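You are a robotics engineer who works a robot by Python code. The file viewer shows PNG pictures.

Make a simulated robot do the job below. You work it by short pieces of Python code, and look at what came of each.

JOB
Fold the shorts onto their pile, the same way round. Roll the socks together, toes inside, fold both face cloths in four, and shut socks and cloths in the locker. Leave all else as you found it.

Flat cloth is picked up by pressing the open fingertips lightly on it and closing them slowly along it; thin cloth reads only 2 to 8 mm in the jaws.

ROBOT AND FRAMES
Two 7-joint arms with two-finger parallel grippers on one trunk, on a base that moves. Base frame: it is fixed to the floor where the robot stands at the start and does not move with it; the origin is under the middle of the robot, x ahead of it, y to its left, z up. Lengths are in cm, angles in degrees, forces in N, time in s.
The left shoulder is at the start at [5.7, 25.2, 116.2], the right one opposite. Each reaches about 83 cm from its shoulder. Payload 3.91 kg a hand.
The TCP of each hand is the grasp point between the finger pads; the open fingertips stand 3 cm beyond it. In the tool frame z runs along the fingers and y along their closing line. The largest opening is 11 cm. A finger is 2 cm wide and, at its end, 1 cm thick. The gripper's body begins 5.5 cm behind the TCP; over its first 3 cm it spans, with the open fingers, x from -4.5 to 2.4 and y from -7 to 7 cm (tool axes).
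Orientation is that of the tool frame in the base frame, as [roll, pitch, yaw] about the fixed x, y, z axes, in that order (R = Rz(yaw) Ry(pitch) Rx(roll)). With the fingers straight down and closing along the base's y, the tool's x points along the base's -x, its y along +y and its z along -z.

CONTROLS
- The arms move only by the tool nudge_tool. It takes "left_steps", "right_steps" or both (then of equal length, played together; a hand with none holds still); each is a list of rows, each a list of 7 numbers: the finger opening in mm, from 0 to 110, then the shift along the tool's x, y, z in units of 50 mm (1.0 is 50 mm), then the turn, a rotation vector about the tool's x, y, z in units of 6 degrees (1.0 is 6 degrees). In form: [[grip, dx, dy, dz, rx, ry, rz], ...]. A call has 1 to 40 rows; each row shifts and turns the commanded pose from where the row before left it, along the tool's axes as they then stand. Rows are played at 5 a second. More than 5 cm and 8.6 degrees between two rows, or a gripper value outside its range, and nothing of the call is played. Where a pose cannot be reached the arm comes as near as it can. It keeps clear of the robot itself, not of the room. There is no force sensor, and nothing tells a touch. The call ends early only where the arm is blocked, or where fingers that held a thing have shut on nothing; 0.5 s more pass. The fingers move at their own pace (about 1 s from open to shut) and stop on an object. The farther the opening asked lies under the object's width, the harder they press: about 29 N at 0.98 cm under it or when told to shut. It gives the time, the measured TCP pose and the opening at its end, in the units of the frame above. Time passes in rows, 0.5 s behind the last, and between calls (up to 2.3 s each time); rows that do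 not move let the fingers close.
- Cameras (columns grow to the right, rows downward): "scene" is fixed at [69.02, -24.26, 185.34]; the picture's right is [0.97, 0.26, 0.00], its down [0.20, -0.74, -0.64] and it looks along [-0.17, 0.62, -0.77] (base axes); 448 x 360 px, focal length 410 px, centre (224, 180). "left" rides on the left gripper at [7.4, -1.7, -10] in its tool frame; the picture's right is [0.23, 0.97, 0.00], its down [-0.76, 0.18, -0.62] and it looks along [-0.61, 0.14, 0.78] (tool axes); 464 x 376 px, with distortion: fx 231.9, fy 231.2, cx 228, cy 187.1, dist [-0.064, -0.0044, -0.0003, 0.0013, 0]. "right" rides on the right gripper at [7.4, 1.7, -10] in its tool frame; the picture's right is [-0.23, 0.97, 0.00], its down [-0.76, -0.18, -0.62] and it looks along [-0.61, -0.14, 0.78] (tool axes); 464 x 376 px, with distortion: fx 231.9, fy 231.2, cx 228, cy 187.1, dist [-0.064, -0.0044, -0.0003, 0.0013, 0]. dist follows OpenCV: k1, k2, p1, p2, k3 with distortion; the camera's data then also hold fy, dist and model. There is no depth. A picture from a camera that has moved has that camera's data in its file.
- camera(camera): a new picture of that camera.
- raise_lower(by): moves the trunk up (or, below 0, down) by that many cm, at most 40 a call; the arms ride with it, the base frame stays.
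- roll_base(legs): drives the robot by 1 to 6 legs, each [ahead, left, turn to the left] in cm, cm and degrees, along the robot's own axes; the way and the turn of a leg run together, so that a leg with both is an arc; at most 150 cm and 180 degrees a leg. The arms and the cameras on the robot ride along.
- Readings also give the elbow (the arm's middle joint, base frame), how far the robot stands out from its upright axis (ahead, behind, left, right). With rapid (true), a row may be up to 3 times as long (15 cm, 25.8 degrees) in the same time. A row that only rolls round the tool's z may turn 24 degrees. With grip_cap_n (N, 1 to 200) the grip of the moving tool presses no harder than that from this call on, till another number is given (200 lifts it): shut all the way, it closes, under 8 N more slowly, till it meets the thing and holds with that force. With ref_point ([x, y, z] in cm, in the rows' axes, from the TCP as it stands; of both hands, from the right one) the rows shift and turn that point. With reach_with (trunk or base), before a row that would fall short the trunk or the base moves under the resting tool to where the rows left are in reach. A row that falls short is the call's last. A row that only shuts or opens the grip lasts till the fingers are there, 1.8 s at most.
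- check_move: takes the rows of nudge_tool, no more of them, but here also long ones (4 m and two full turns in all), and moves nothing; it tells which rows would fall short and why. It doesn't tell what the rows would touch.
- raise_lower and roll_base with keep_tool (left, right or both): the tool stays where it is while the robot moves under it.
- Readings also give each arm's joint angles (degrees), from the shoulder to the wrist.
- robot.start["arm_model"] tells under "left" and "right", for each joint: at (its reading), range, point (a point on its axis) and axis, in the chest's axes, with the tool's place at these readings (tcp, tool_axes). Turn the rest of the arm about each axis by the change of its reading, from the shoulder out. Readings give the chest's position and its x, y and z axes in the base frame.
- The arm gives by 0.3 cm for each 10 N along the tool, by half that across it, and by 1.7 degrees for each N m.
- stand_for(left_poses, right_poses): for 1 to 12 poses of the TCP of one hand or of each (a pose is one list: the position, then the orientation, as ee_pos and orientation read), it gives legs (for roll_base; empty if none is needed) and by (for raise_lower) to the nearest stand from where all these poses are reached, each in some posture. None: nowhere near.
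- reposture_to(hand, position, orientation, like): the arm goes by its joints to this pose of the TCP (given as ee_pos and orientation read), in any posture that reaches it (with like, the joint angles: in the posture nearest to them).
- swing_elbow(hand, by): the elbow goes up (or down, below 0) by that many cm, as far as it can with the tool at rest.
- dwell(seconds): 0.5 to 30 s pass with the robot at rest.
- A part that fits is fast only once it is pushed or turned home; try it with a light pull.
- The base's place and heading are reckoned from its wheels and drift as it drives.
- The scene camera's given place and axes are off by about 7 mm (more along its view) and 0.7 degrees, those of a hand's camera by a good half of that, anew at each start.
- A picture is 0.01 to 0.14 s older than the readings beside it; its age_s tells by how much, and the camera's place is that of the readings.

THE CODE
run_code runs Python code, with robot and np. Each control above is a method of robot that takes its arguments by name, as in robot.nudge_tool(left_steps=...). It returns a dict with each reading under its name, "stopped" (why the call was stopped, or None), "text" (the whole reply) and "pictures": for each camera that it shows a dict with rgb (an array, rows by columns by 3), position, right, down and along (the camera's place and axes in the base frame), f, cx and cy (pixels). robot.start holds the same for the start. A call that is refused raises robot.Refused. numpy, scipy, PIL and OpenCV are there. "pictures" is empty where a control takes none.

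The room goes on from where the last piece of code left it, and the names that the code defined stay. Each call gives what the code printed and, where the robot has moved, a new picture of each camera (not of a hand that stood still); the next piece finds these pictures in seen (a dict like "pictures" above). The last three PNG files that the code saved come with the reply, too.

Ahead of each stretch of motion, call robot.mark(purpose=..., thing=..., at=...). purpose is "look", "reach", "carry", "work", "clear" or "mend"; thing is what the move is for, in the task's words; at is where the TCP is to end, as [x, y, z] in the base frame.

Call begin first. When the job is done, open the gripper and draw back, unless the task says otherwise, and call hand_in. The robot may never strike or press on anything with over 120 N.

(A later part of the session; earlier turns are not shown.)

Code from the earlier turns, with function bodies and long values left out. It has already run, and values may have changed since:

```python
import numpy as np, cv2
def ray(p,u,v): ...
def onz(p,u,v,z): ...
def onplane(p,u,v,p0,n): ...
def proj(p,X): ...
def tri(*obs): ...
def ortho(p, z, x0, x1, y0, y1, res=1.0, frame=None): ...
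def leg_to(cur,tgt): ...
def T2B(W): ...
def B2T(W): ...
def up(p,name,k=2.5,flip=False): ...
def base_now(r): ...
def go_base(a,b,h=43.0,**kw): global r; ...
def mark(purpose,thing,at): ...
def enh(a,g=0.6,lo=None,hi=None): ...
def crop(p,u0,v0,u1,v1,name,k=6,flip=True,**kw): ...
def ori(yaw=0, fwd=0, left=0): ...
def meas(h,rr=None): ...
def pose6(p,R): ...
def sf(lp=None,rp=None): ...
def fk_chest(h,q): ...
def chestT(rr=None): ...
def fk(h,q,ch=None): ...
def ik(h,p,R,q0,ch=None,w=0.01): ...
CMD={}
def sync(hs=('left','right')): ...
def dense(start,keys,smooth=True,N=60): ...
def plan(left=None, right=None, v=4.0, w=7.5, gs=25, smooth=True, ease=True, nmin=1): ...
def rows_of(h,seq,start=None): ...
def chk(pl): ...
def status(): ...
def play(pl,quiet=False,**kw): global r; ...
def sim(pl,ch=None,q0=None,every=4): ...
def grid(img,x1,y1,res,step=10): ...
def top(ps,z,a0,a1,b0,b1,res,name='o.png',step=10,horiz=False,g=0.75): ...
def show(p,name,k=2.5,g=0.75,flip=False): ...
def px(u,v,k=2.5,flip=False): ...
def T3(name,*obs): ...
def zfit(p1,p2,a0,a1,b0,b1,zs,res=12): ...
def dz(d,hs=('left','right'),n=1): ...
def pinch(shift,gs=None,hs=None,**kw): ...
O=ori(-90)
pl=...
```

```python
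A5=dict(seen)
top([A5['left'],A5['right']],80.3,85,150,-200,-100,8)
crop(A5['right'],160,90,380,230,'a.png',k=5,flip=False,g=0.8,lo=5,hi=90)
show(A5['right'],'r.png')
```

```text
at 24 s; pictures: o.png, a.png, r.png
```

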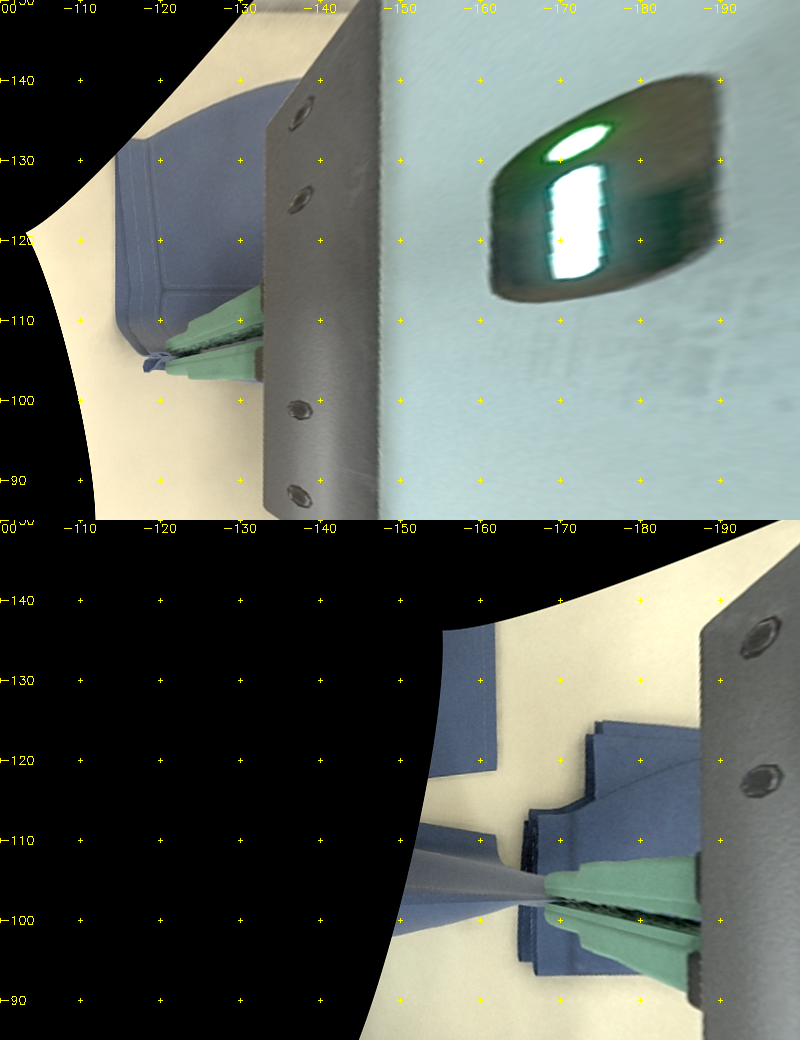

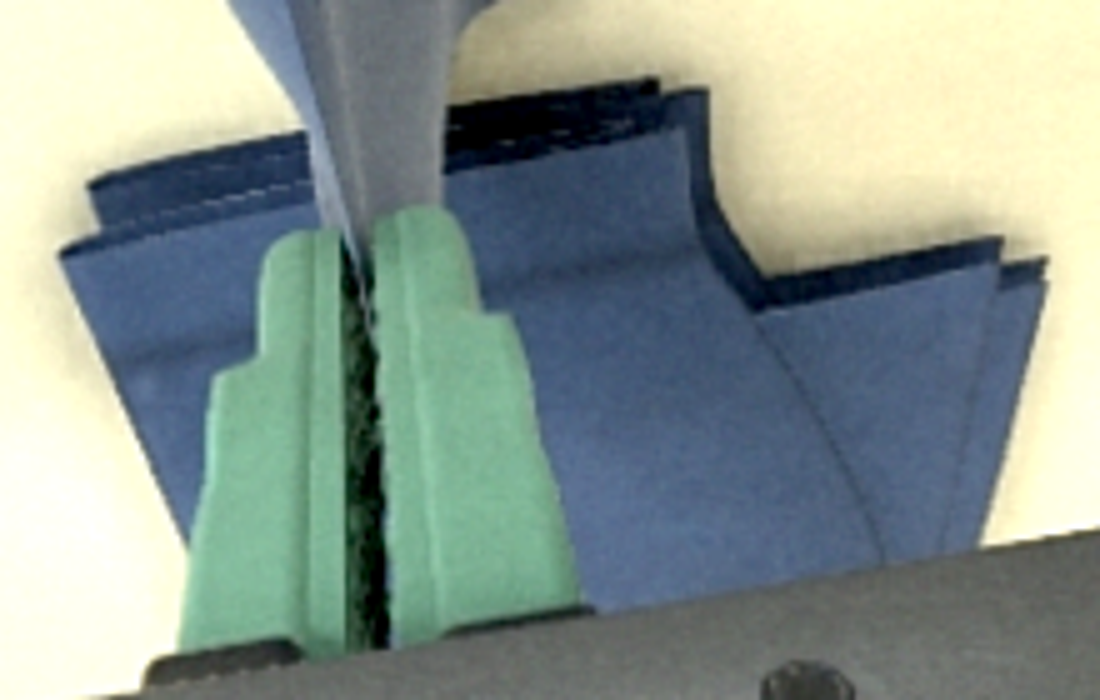

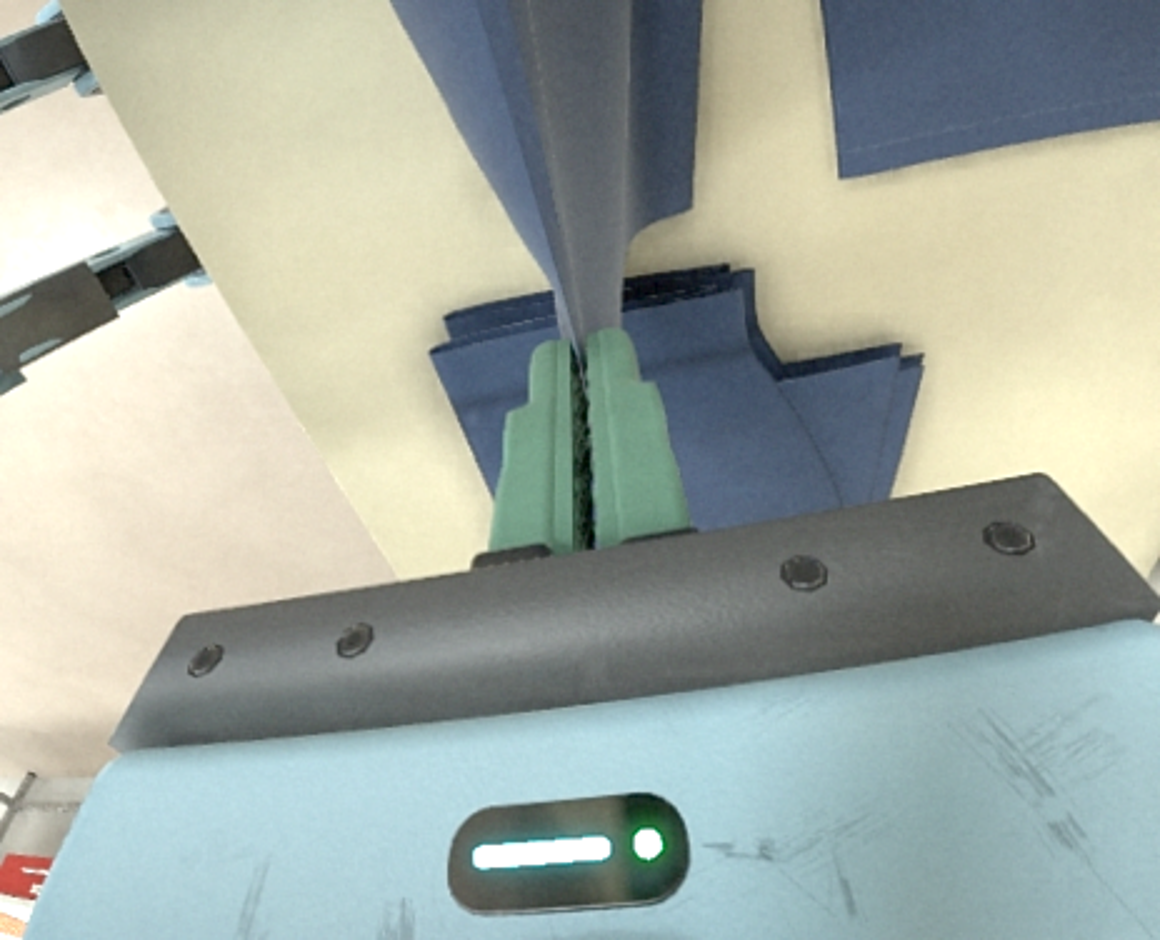

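```python
mark("work","shorts",[124.3,-159.5,104.3])
r=robot.roll_base(legs=[[19.5,0.2,0]]); print(r['stopped'],r.get('cut short'),B2T([*base_now(r)[:2],0]),base_now(r)[2]); sync(); status()
```

```text
None None [  69.76 -150.32    0.  ] 42.6
left at [ 124.13 -117.     92.27] err [0. 0. 0.] rot err 0.0 open 0.5 q [-40.0, 137.3, 40.6, 89.7, 111.8, -60.6, -56.5] elb [  99.86 -104.2   125.29]
right at [ 124.27 -159.14  104.31] err [0. 0. 0.] rot err 0.0 open 0.25 q [131.1, 19.4, -103.0, 81.7, -73.3, 85.4, -30.7] elb [ 106.2  -184.07  124.91]
t 25.8 chest [  73.41 -150.34  117.01] stopped None {}
at 26 s; pictures: scene, right, left
```

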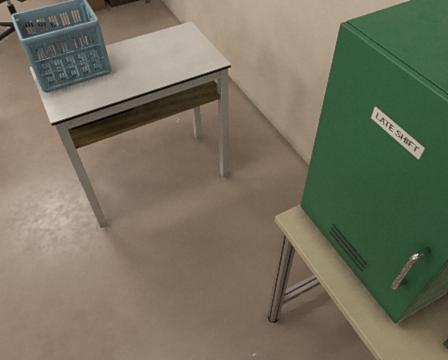

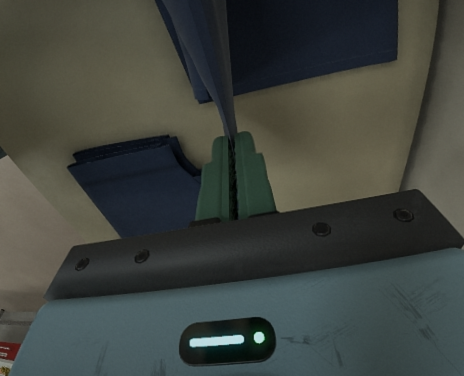

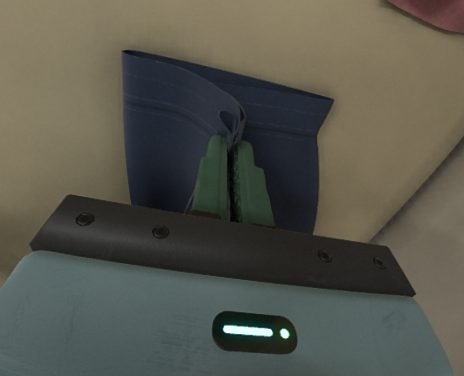

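```python
A6=dict(seen)
top([A6['left'],A6['right']],80.3,90,155,-200,-100,8)
show(A6['left'],'l.png');show(A6['right'],'r.png')
```

```text
at 26 s; pictures: o.png, l.png, r.png
```

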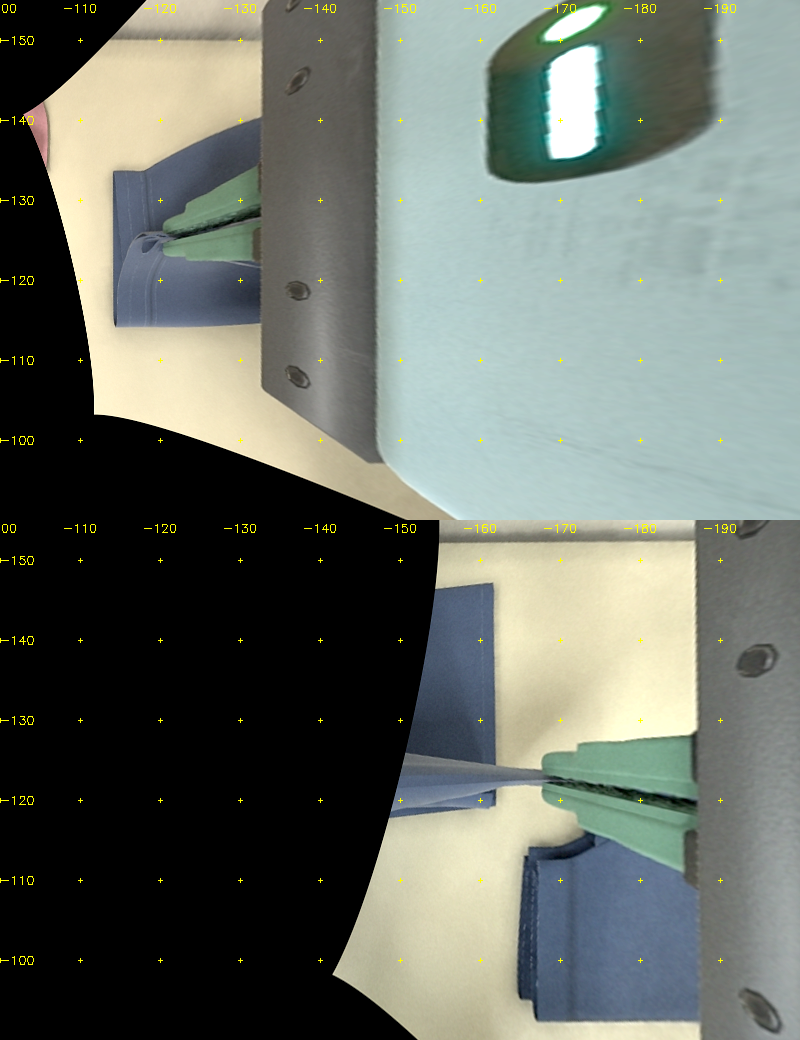

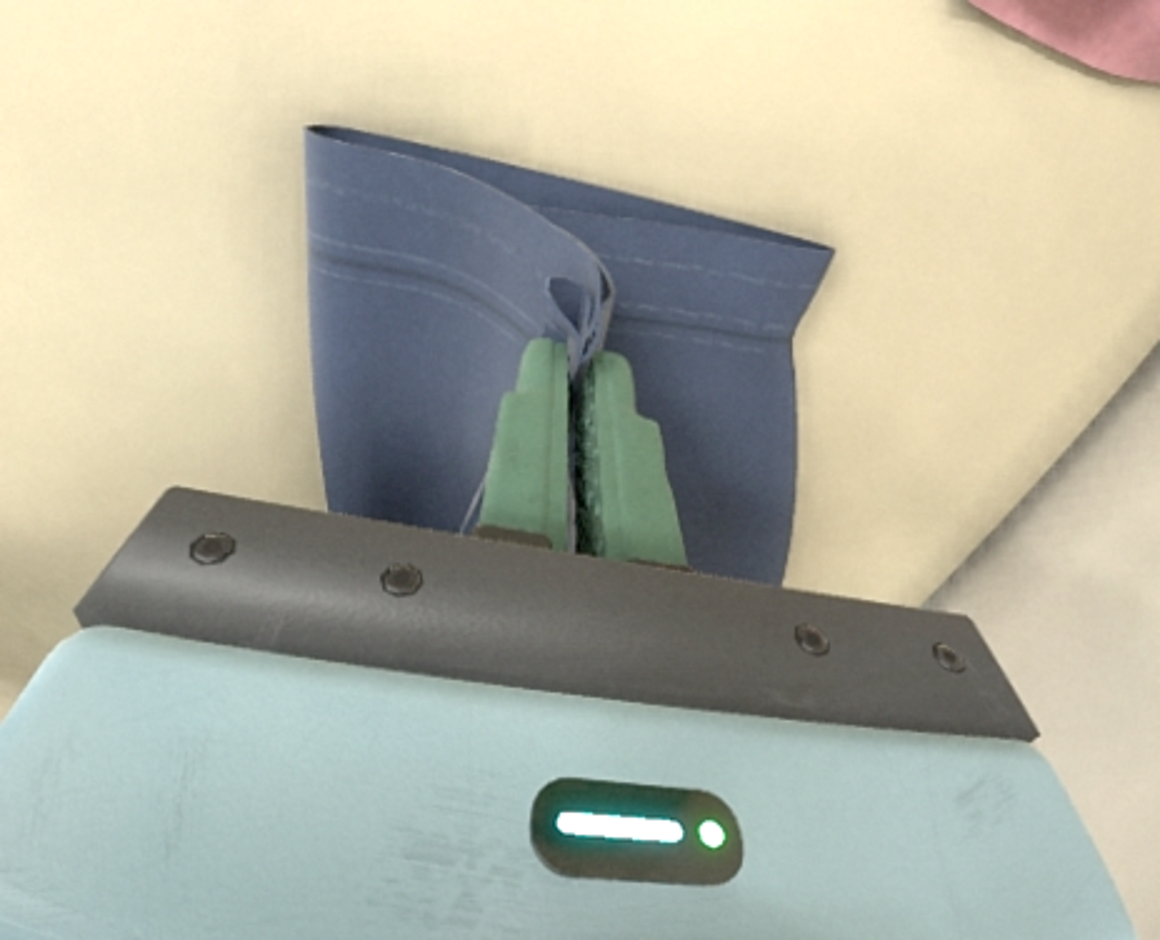

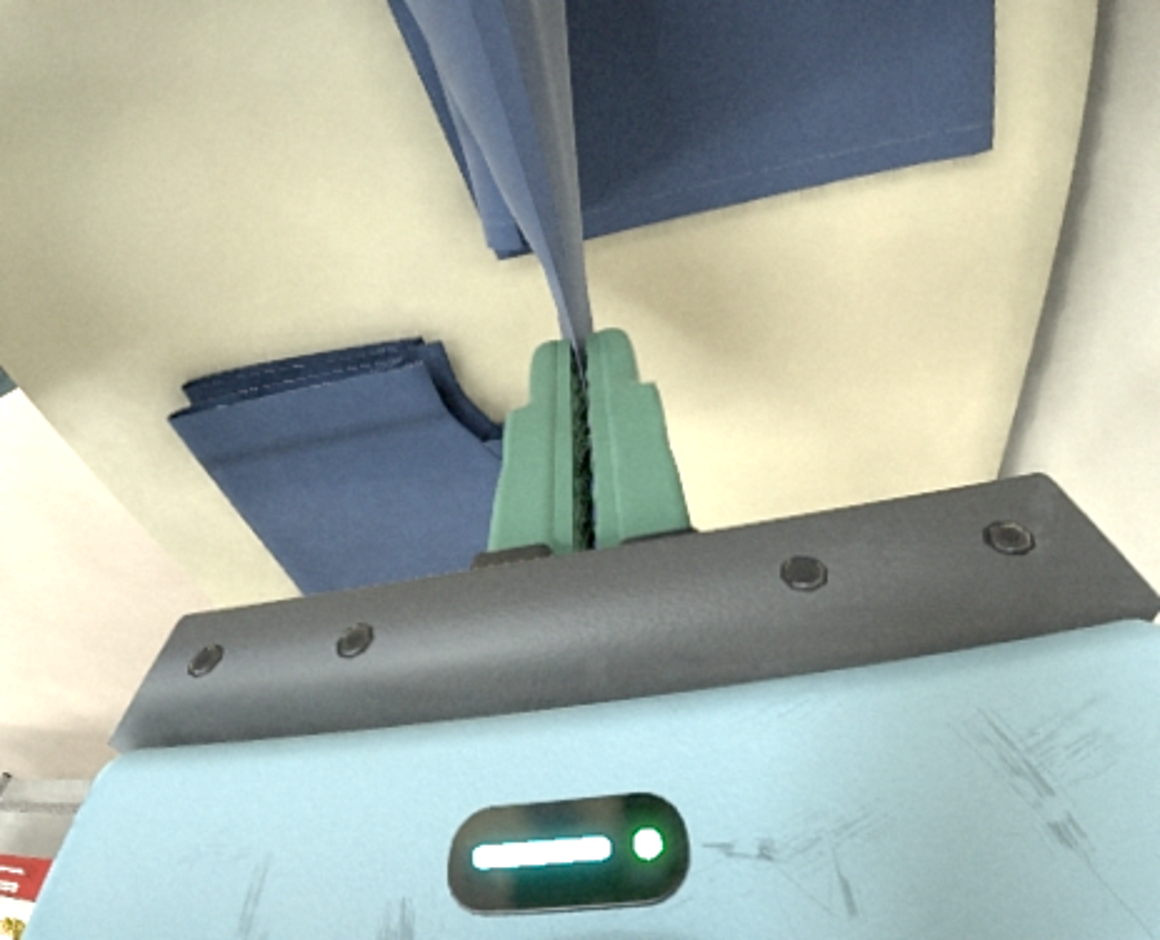

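```python
def tip(p,R_,g=0): return (np.array(p,float)-R_.apply([0,0,3]),R_,g)
pl=plan([tip([126.5,-117.1,86.3],ori(-90,-3)),tip([127.8,-117.1,83.6],ori(-90,-6)),tip([128.3,-117.1,81.4],ori(-90,-8))],
        [tip([132,-159.3,96.3],ori(-90,6)),tip([137.3,-159.3,89],ori(-90,11)),tip([139.6,-159.3,81.6],ori(-90,14))],v=3)
chk(pl); sim(pl,every=20)
```

```text
10 rows: every row is in reach
left 0 [ 124.57 -117.02   91.85] [-41. 138.  41.  88. 112. -61. -57.] e 0.0 0.0 elb [ 100.24 -104.59  124.99]
left 9 [ 128.72 -117.1    84.37] [-64. 145.  59.  62. 110. -72. -68.] e 0.1 0.2 elb [ 104.32 -108.38  115.54]
right 0 [ 125.56 -159.18  103.69] [ 130.   18. -103.   79.  -74.   85.  -32.] e 0.0 0.0 elb [ 106.42 -183.55  124.48]
right 9 [ 138.87 -159.3    84.51] [ 107.    1. -109.   35.  -87.   62.  -53.] e 0.0 0.0 elb [ 108.02 -173.28  111.22]
at 27 s; pictures: scene
```

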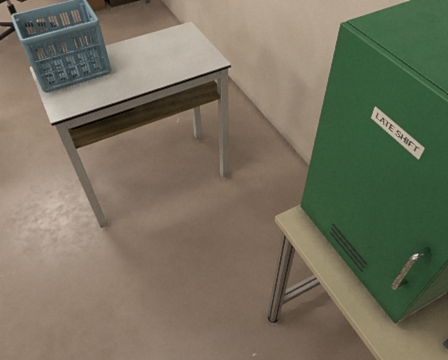

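```python
pl=plan([tip([126.5,-117.1,86.3],ori(-90,0)),tip([127.8,-117.1,83.6],ori(-90,0)),tip([128.3,-117.1,81.3],ori(-90,0))],
        [tip([132,-159.3,96.3],ori(-90,5)),tip([137.3,-159.3,89],ori(-90,9)),tip([139.6,-159.3,81.5],ori(-90,12))],v=3)
mark("work","shorts",[139,-159.3,84.5])
play(pl)
```

```text
left at [ 128.31 -117.15   84.28] err [ 0.01 -0.05 -0.02] rot err 0.1 open 0.5 q [-54.5, 144.6, 43.4, 73.2, 114.0, -55.7, -63.0] elb [ 103.81 -107.74  119.59]
right at [ 139.02 -159.19   84.4 ] err [ 0.05  0.11 -0.03] rot err 0.1 open 0.25 q [105.8, -2.3, -106.7, 28.4, -86.1, 64.6, -57.6] elb [ 107.81 -171.63  110.5 ]
t 29.1 chest [  73.47 -150.33  117.02] stopped None {"left joints allow a turn about the tool's z of": [110.0, -230.0], "right joints allow a turn about the tool's z of": [230.0, -110.0]}
at 29 s; pictures: scene, right, left
```

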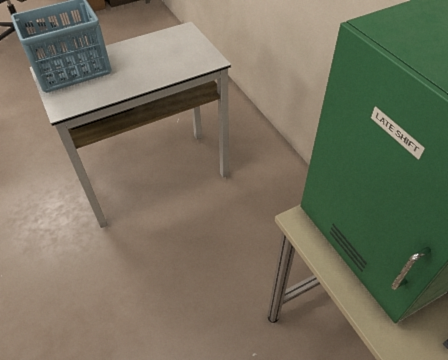

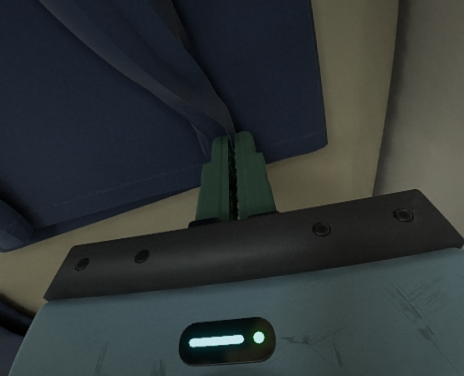

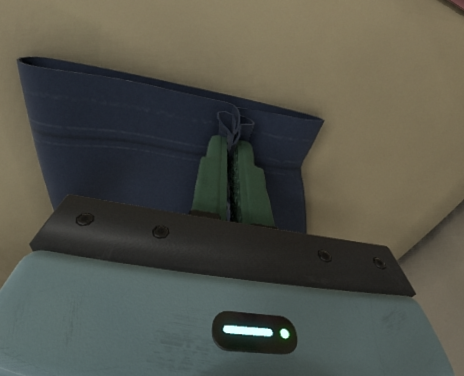

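```python
A7=dict(seen)
top([A7['left'],A7['right']],80.3,105,155,-175,-105,10,step=5)
show(A7['left'],'l.png');show(A7['right'],'r.png')
```

```text
at 29 s; pictures: o.png, l.png, r.png
```

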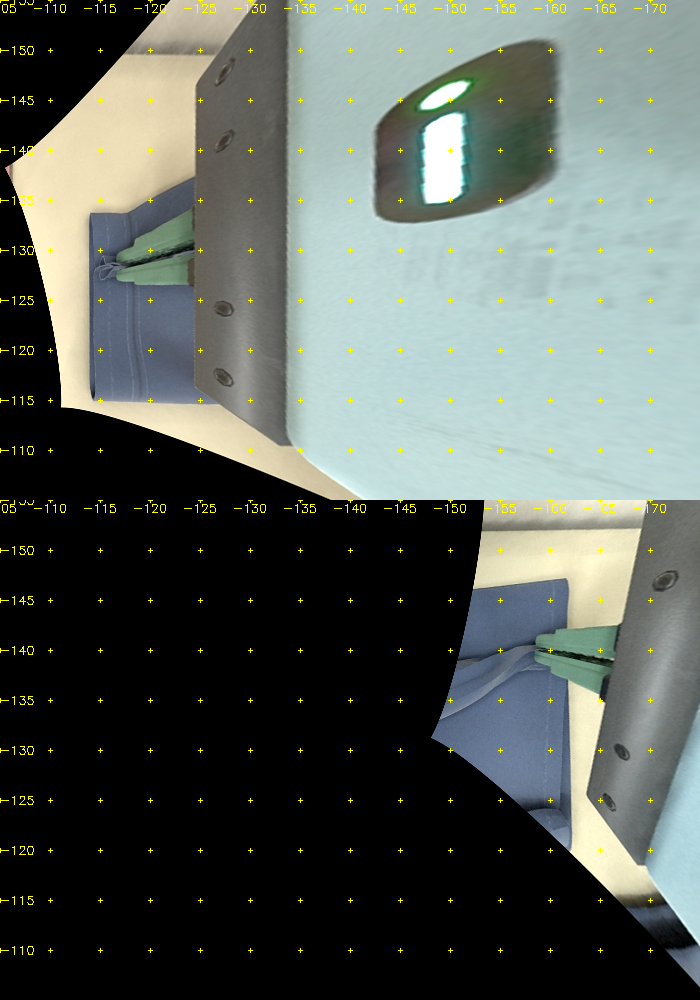

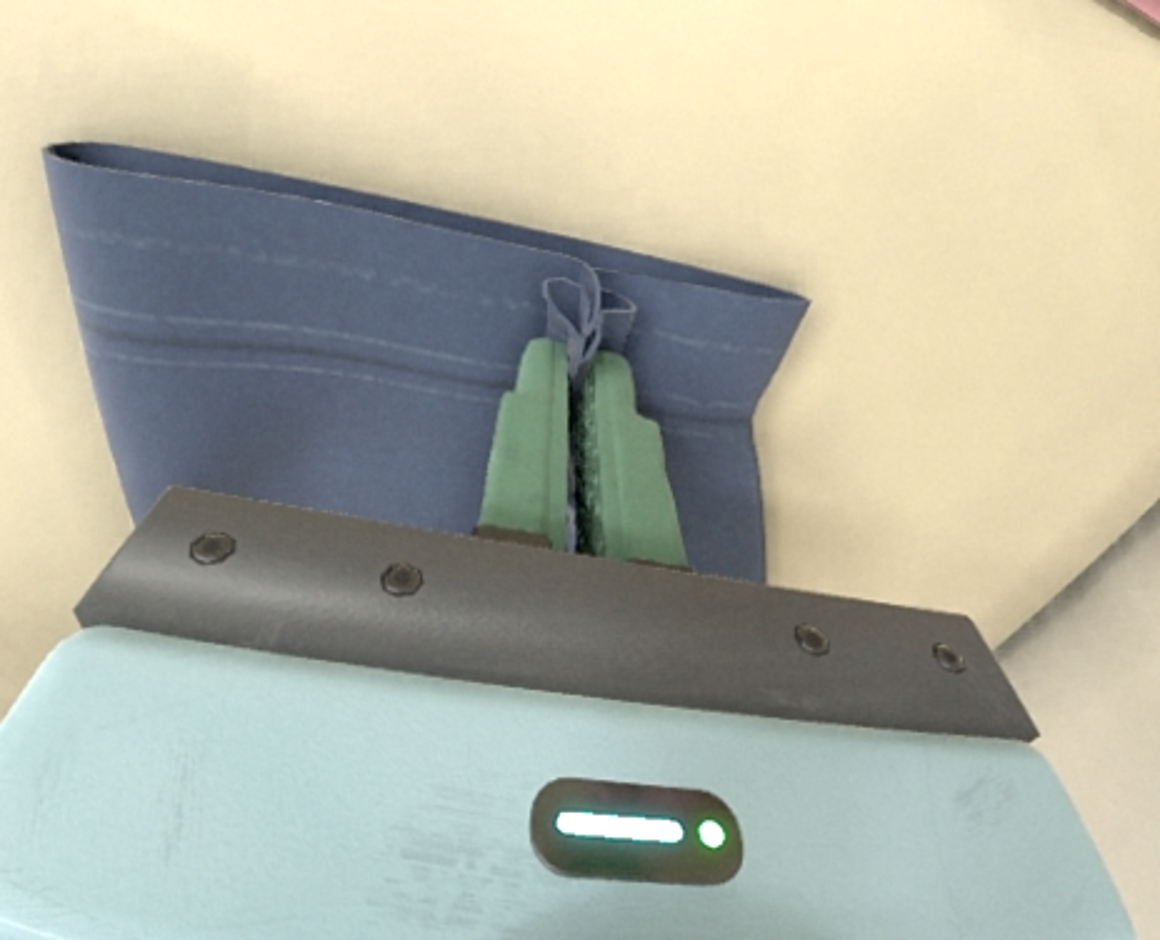

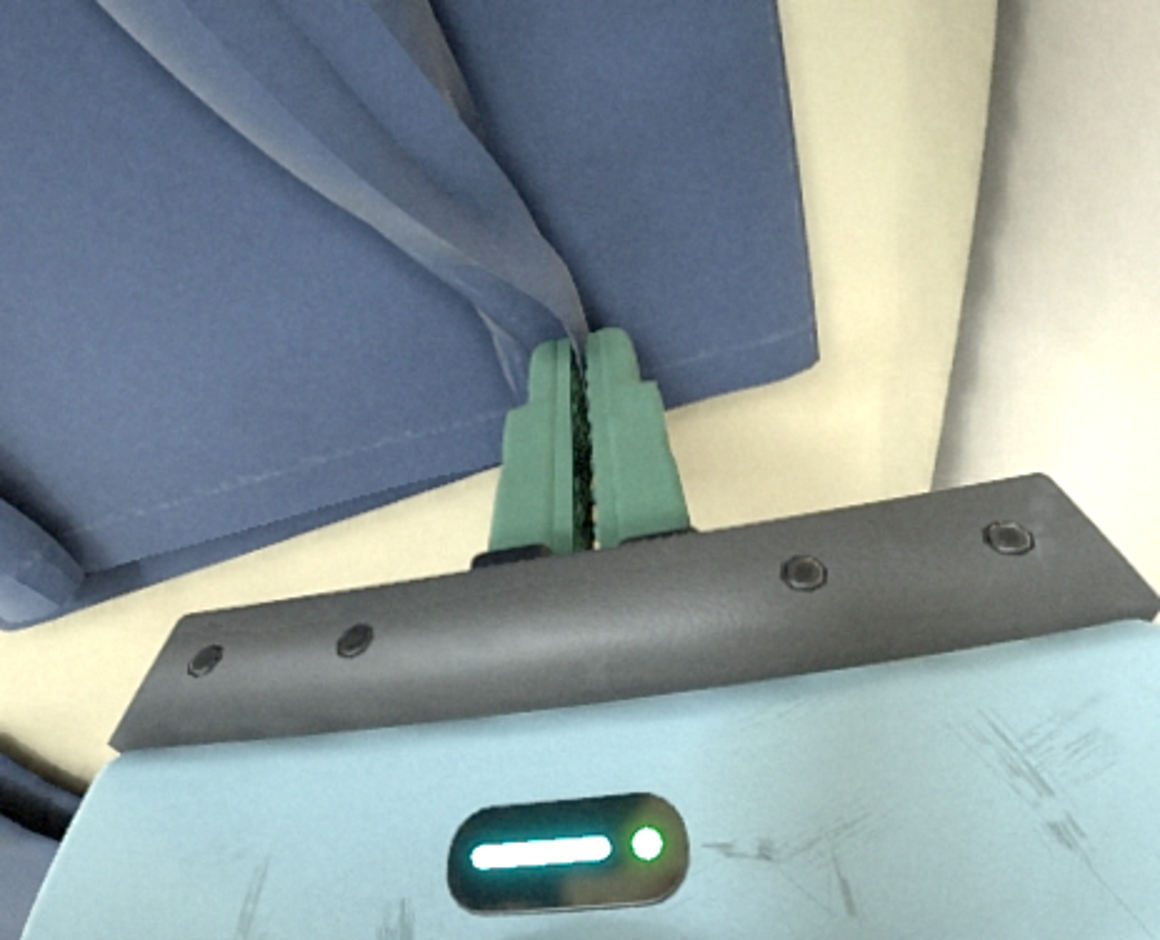

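```python
def by_pt(p,R_,g,loc): return (np.array(p,float)-R_.apply(loc),R_,g)
def nearf(p,R_,g): return by_pt(p,R_,g,[0,-(g/20+0.9),3])
pl=plan([tip([128.6,-117.1,81.1],ori(-90,1))],[tip([141.6,-159.3,81.3],ori(-90,18))],v=1.2,ease=False)
save=dict(CMD)
for h in pl: CMD[h]=pl[h][-1]
p2=plan([nearf([127.4,-117.1,80.7],ori(-90,3),18),nearf([130,-117.1,80.6],ori(-90,7),26),nearf([132.8,-117.1,80.6],ori(-90,12),26),nearf([134,-117.1,84],ori(-90,14),30)],
        [nearf([140.4,-159.3,80.7],ori(-90,20),18),nearf([143,-159.3,80.6],ori(-90,27),22),nearf([145.5,-159.3,80.6],ori(-90,35),22),nearf([145,-159.3,84],ori(-90,36),26)],v=1.3,w=4,gs=9,ease=False)
CMD.update(save)
pl={h:pl[h]+p2[h] for h in pl}; chk(pl); sim(pl,every=5)
```

```text
12 rows: every row is in reach
left 0 [ 128.42 -117.1    84.2 ] [-55. 145.  43.  73. 114. -55. -63.] e 0.0 0.0 elb [ 103.8  -107.73  119.55]
left 5 [ 131.27 -117.1    83.83] [-57. 145.  47.  70. 109. -52. -62.] e 0.0 0.0 elb [ 104.12 -108.06  118.28]
left 10 [ 135.52 -117.1    86.35] [-60. 145.  56.  65. 102. -52. -62.] e 0.0 0.0 elb [ 104.24 -108.16  117.22]
left 11 [ 135.6  -117.1    87.49] [-59. 144.  56.  66. 102. -53. -62.] e 0.0 0.0 elb [ 104.06 -107.91  117.87]
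right 0 [ 139.82 -159.3    84.29] [ 106.   -2. -107.   29.  -88.   62.  -56.] e 0.0 0.0 elb [ 107.82 -171.88  110.45]
right 5 [ 142.96 -159.3    84.17] [ 105.   -3. -110.   28.  -93.   51.  -53.] e 0.0 0.0 elb [ 107.65 -171.42  109.81]
right 10 [ 145.23 -159.3    86.53] [ 108.   -0. -115.   35. -101.   43.  -41.] e 0.0 0.0 elb [ 108.06 -172.97  111.26]
right 11 [ 145.02 -159.3    87.72] [ 110.    1. -115.   39. -102.   44.  -38.] e 0.0 0.0 elb [ 108.26 -173.87  112.35]
at 29 s; pictures: scene
```

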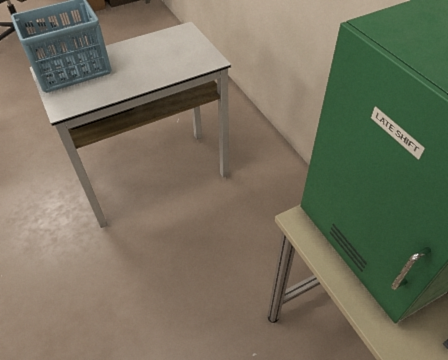

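```python
save=dict(CMD)
for h in pl: CMD[h]=pl[h][-1]
p3=plan([([126,-119,103],ori(-90,0),60)],[([131,-146,103],ori(-90,8),60)])
CMD.update(save)
pl={h:pl[h]+p3[h] for h in pl}; chk(pl)
mark("clear","shorts",[131,-146,103])
play(pl)
```

```text
20 rows: every row is in reach
left at [ 126.02 -118.97  102.99] err [ 0.02  0.03 -0.01] rot err 0.2 open 5.85 q [-34.1, 138.7, 49.5, 85.2, 115.6, -75.1, -57.4] elb [  99.19 -105.06  128.49]
right at [ 131.05 -145.93  102.97] err [ 0.05  0.07 -0.03] rot err 0.2 open 6.08 q [125.9, -7.7, -103.3, 46.3, -77.5, 82.5, -37.6] elb [ 107.21 -168.48  122.2 ]
t 33.8 chest [  73.46 -150.33  117.06] stopped None {"left joints allow a turn about the tool's z of": [110.0, -230.0], "right joints allow a turn about the tool's z of": [210.0, -130.0]}
at 34 s; pictures: scene, right, left
```

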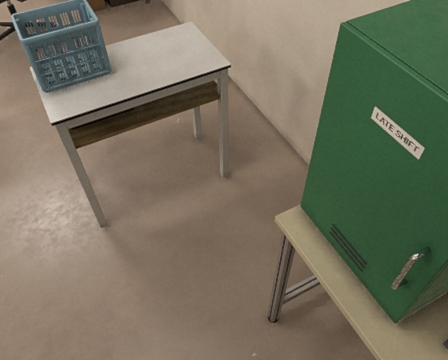

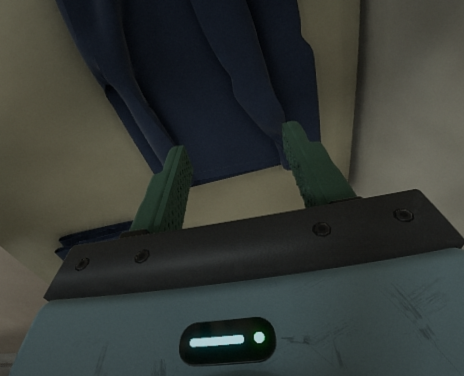

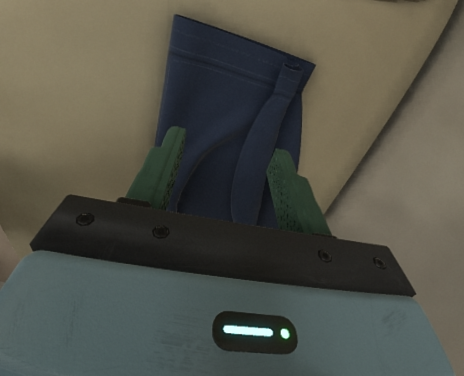

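```python
A8=dict(seen)
top([A8['left'],A8['right']],80.3,105,155,-175,-105,10,step=5)
show(A8['left'],'l.png');show(A8['right'],'r.png')
```

```text
at 34 s; pictures: o.png, l.png, r.png
```

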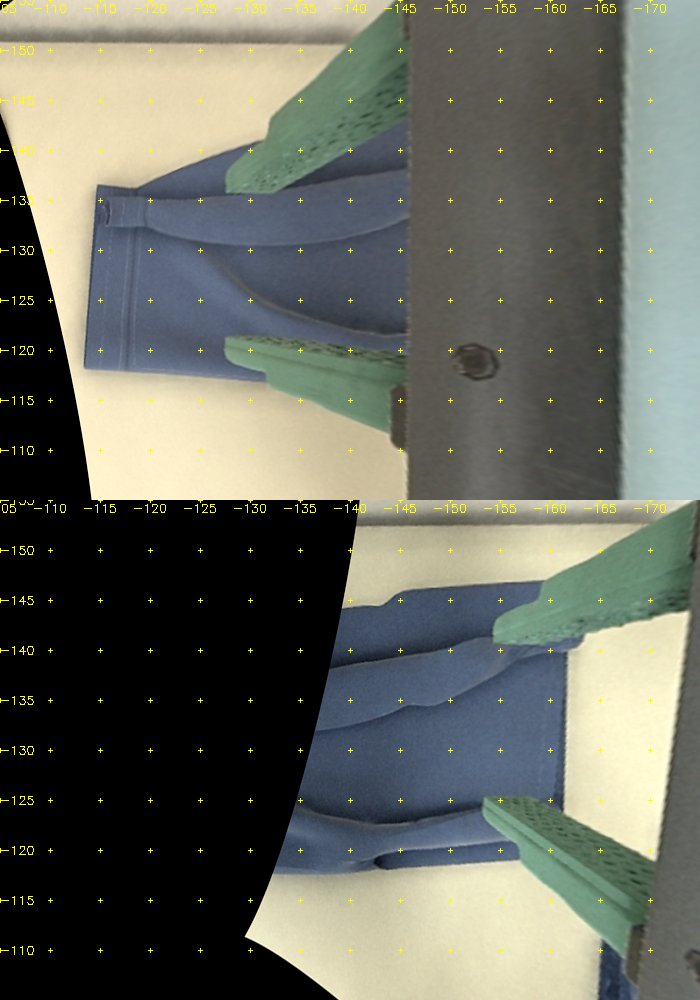

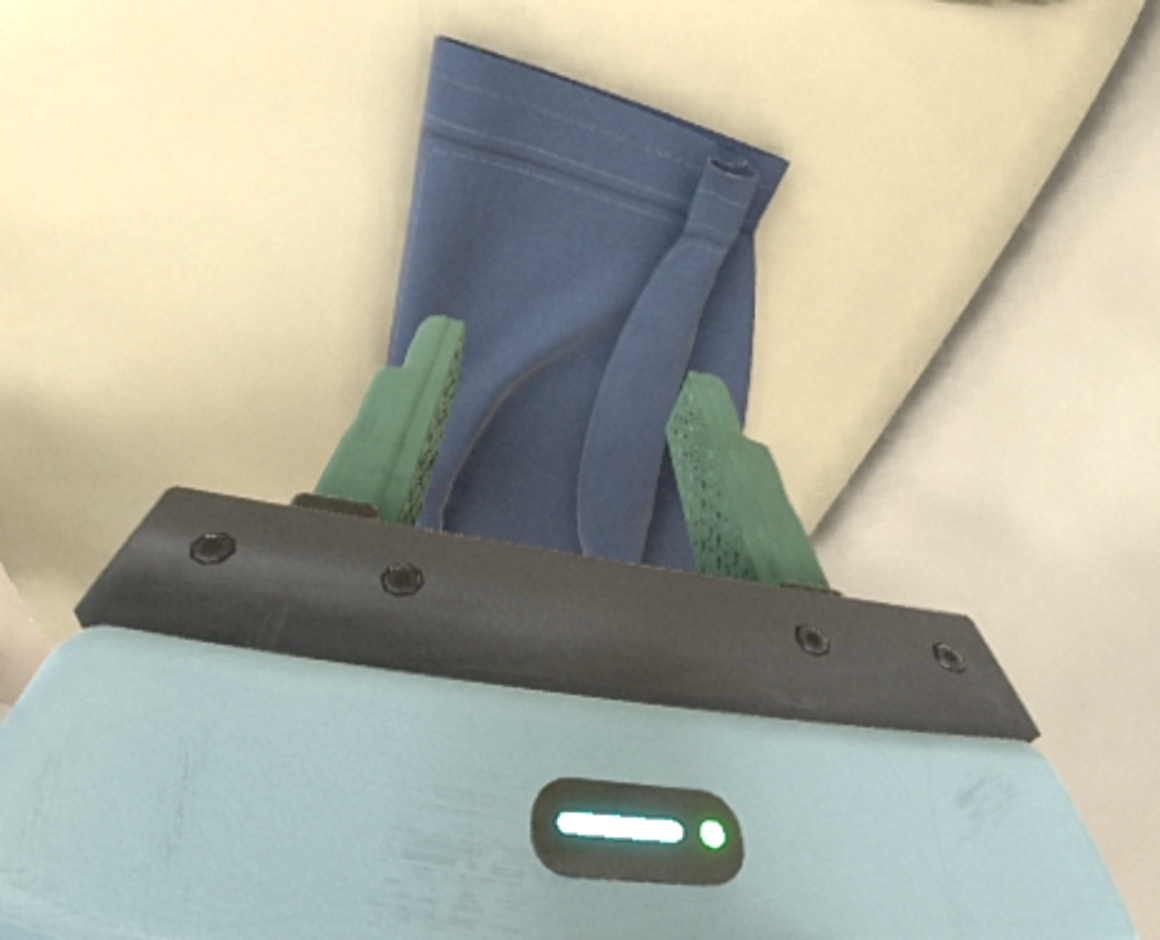

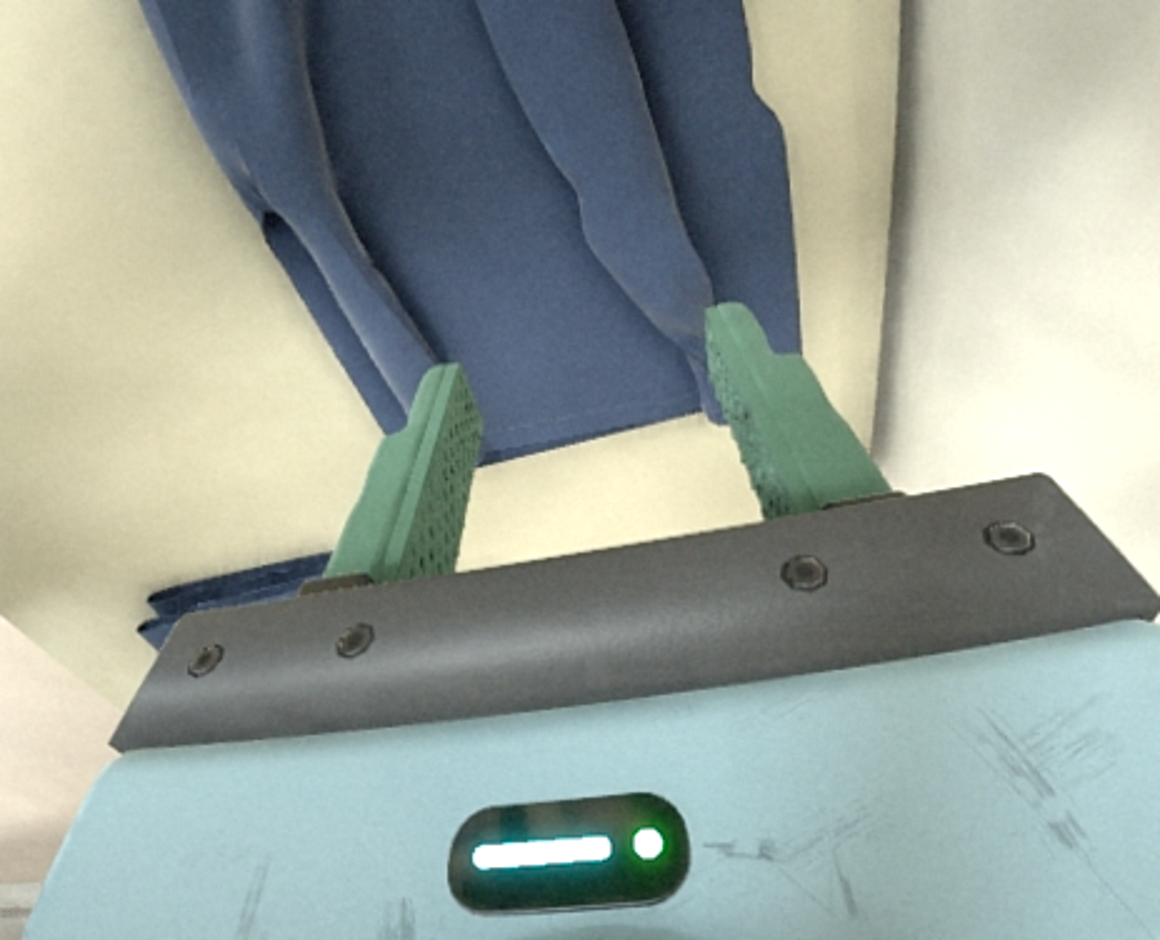

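```python
def fixp(p,cam):
    q=dict(p)
    if cam=='right': q['position']=np.array(p['position'])-0.43*np.array(p['right'])+0.39*np.array(p['down'])
    return q
def snap(hs=('left','right')):
    return {h:fixp(seen[h],h) for h in hs if h in seen}
pl=plan([([119.7,-118,90],ori(0),36)],[([121.3,-157.8,90],ori(0),36)]); chk(pl)
mark("mend","shorts",[121.3,-157.8,90])
play(pl)
```

```text
14 rows: every row is in reach
left at [ 119.8  -118.02   90.02] err [ 0.1  -0.02  0.02] rot err 0.2 open 3.56 q [-37.2, 135.4, 35.6, 100.8, 106.8, -55.1, 41.7] elb [  98.76 -103.18  125.9 ]
right at [ 121.33 -157.78   89.98] err [ 0.03  0.02 -0.02] rot err 0.2 open 3.58 q [117.9, 19.3, -107.4, 88.7, -86.2, 73.9, -111.9] elb [ 107.42 -184.09  117.29]
t 37.3 chest [  73.5  -150.35  117.03] stopped None {"left joints allow a turn about the tool's z of": [210.0, -140.0], "right joints allow a turn about the tool's z of": [300.0, -60.0]}
at 37 s; pictures: scene, right, left
```

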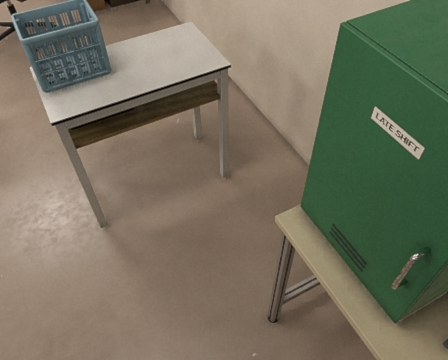

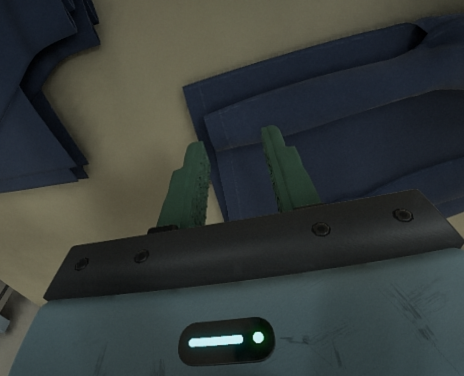

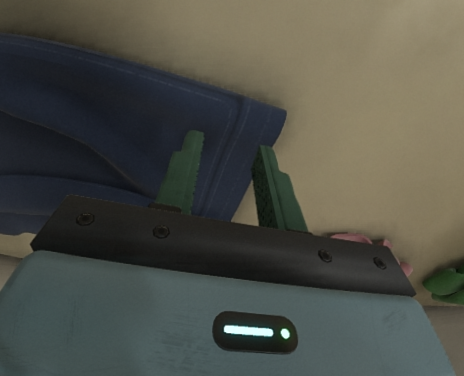

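```python
A9=snap()
top([A9['left'],A9['right']],80.3,108,140,-175,-100,14,step=5)
show(A9['left'],'l.png',flip=True);show(A9['right'],'r.png',flip=True)
```

```text
at 37 s; pictures: o.png, l.png, r.png
```

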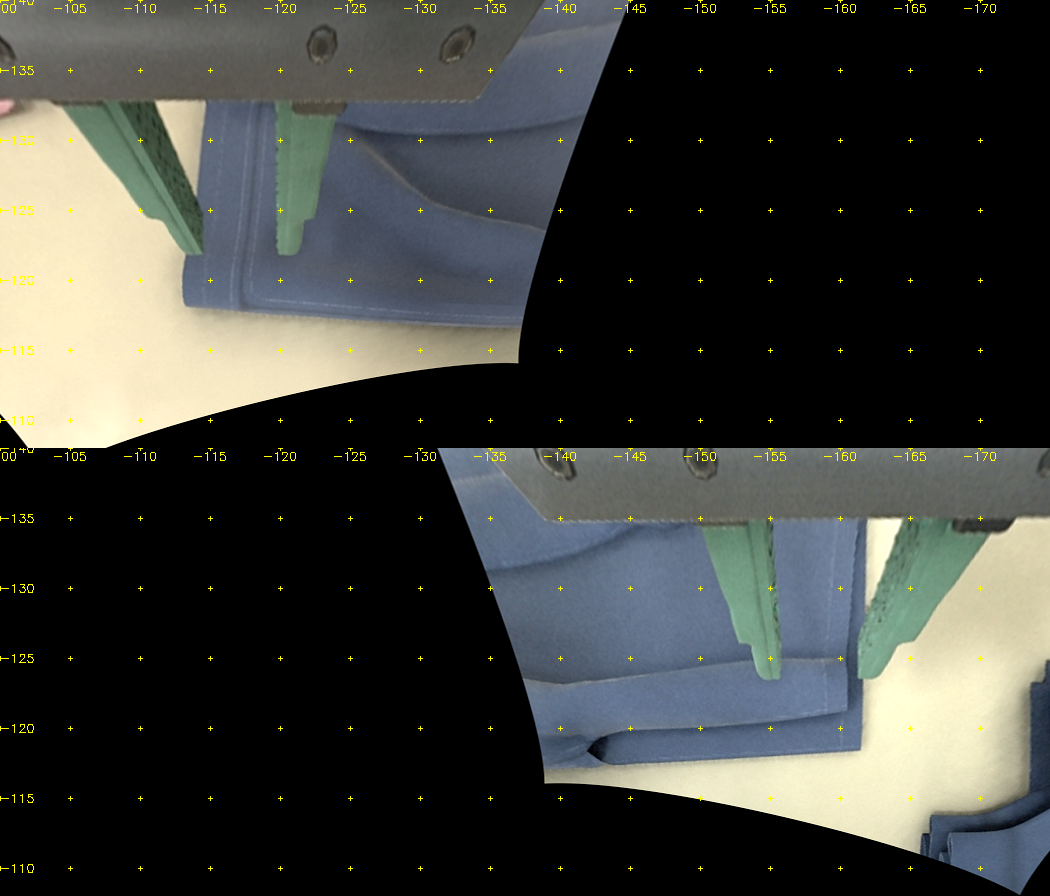

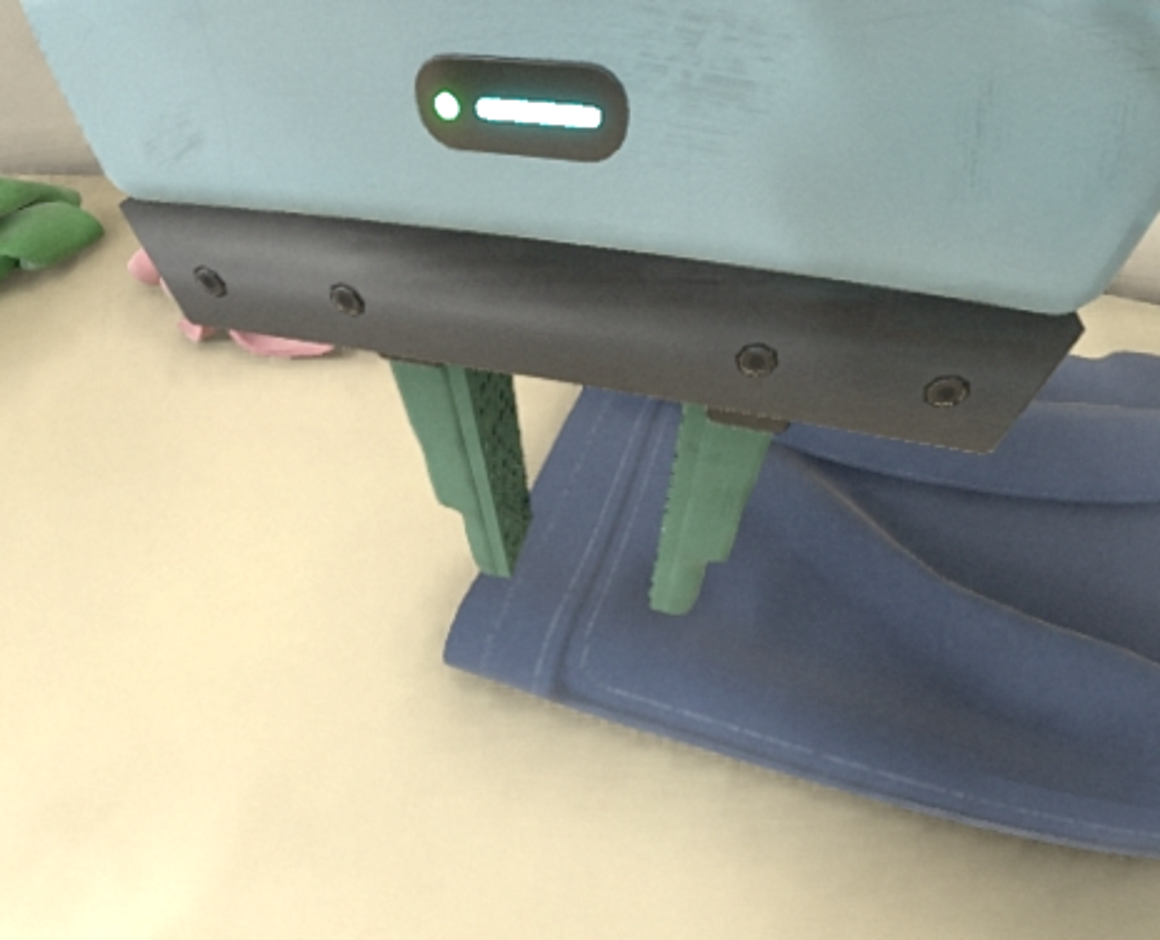

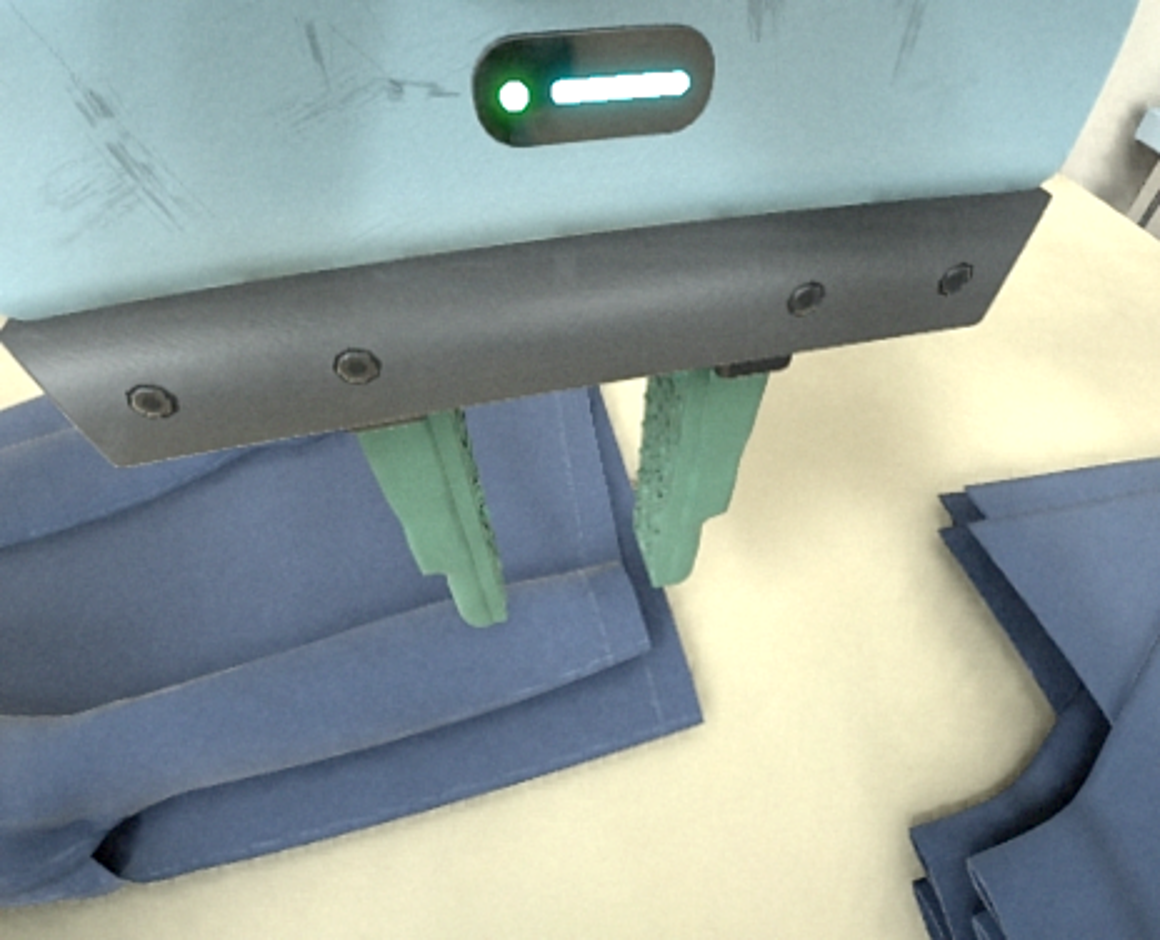

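```python
def land(targets,z_pre=1.5,v=3.0,**kw):
    pl=plan(**{h:[(np.array(p,float)+[0,0,z_pre],R_,g)] for h,(p,R_,g) in targets.items()},v=v)
    for h,(p,R_,g) in targets.items():
        pl[h]+=[(np.array(p,float)+[0,0,d],R_,g) for d in(0.6,0.15,0)]
    return pl
mark("mend","shorts",[121.6,-157.3,83])
play(land({'left':([119,-116.8,82.95],ori(0),36),'right':([121.6,-157.3,83.0],ori(0),36)}))
```

```text
left at [ 119.04 -116.8    83.25] err [ 0.04 -0.    0.3 ] rot err 0.1 open 3.5 q [-45.9, 136.2, 33.7, 97.7, 102.5, -47.3, 42.1] elb [ 100.13 -103.5   122.6 ]
right at [ 121.66 -157.26   83.43] err [0.06 0.04 0.43] rot err 0.4 open 3.61 q [111.5, 16.0, -110.9, 82.9, -90.3, 68.3, -112.8] elb [ 107.75 -182.25  113.7 ]
t 38.5 chest [  73.31 -150.36  117.16] stopped None {"left joints allow a turn about the tool's z of": [210.0, -130.0], "right joints allow a turn about the tool's z of": [280.0, -50.0]}
at 39 s; pictures: scene, right, left
```

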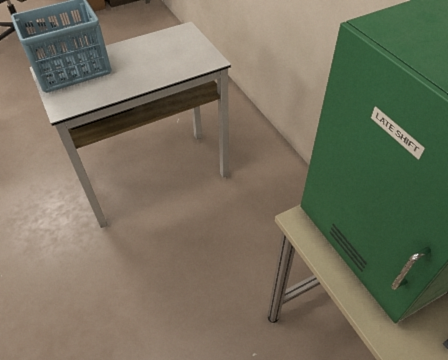

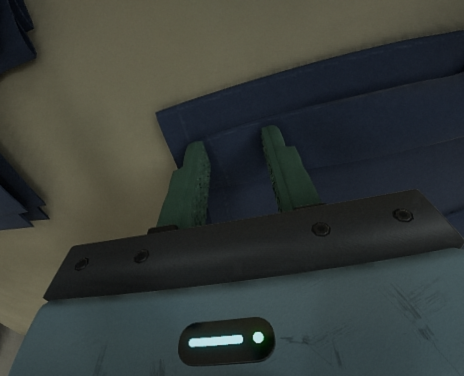

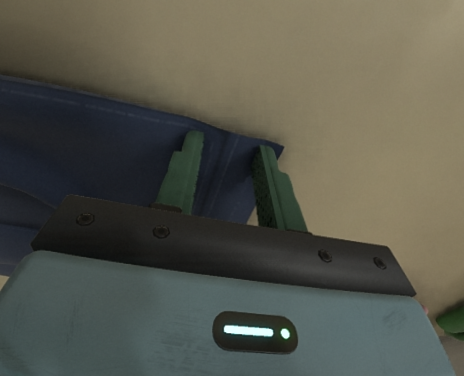

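```python
pinch({'left':[0,-1.2,0.05],'right':[0,1.2,0.15]})
```

```text
left at [ 119.12 -118.     83.34] err [0.12 0.   0.34] rot err 0.3 open 0.67 q [-45.8, 137.7, 33.9, 98.4, 102.0, -47.0, 44.5] elb [ 100.7  -104.16  122.82]
right at [ 121.69 -156.14   83.46] err [ 0.09 -0.04  0.31] rot err 0.6 open 0.78 q [111.3, 14.5, -110.5, 81.9, -90.3, 68.4, -112.0] elb [ 107.86 -181.39  113.6 ]
t 40.3 chest [  73.34 -150.37  117.13] stopped None {"left joints allow a turn about the tool's z of": [210.0, -130.0], "right joints allow a turn about the tool's z of": [280.0, -60.0]}
at 40 s; pictures: scene, right, left
```

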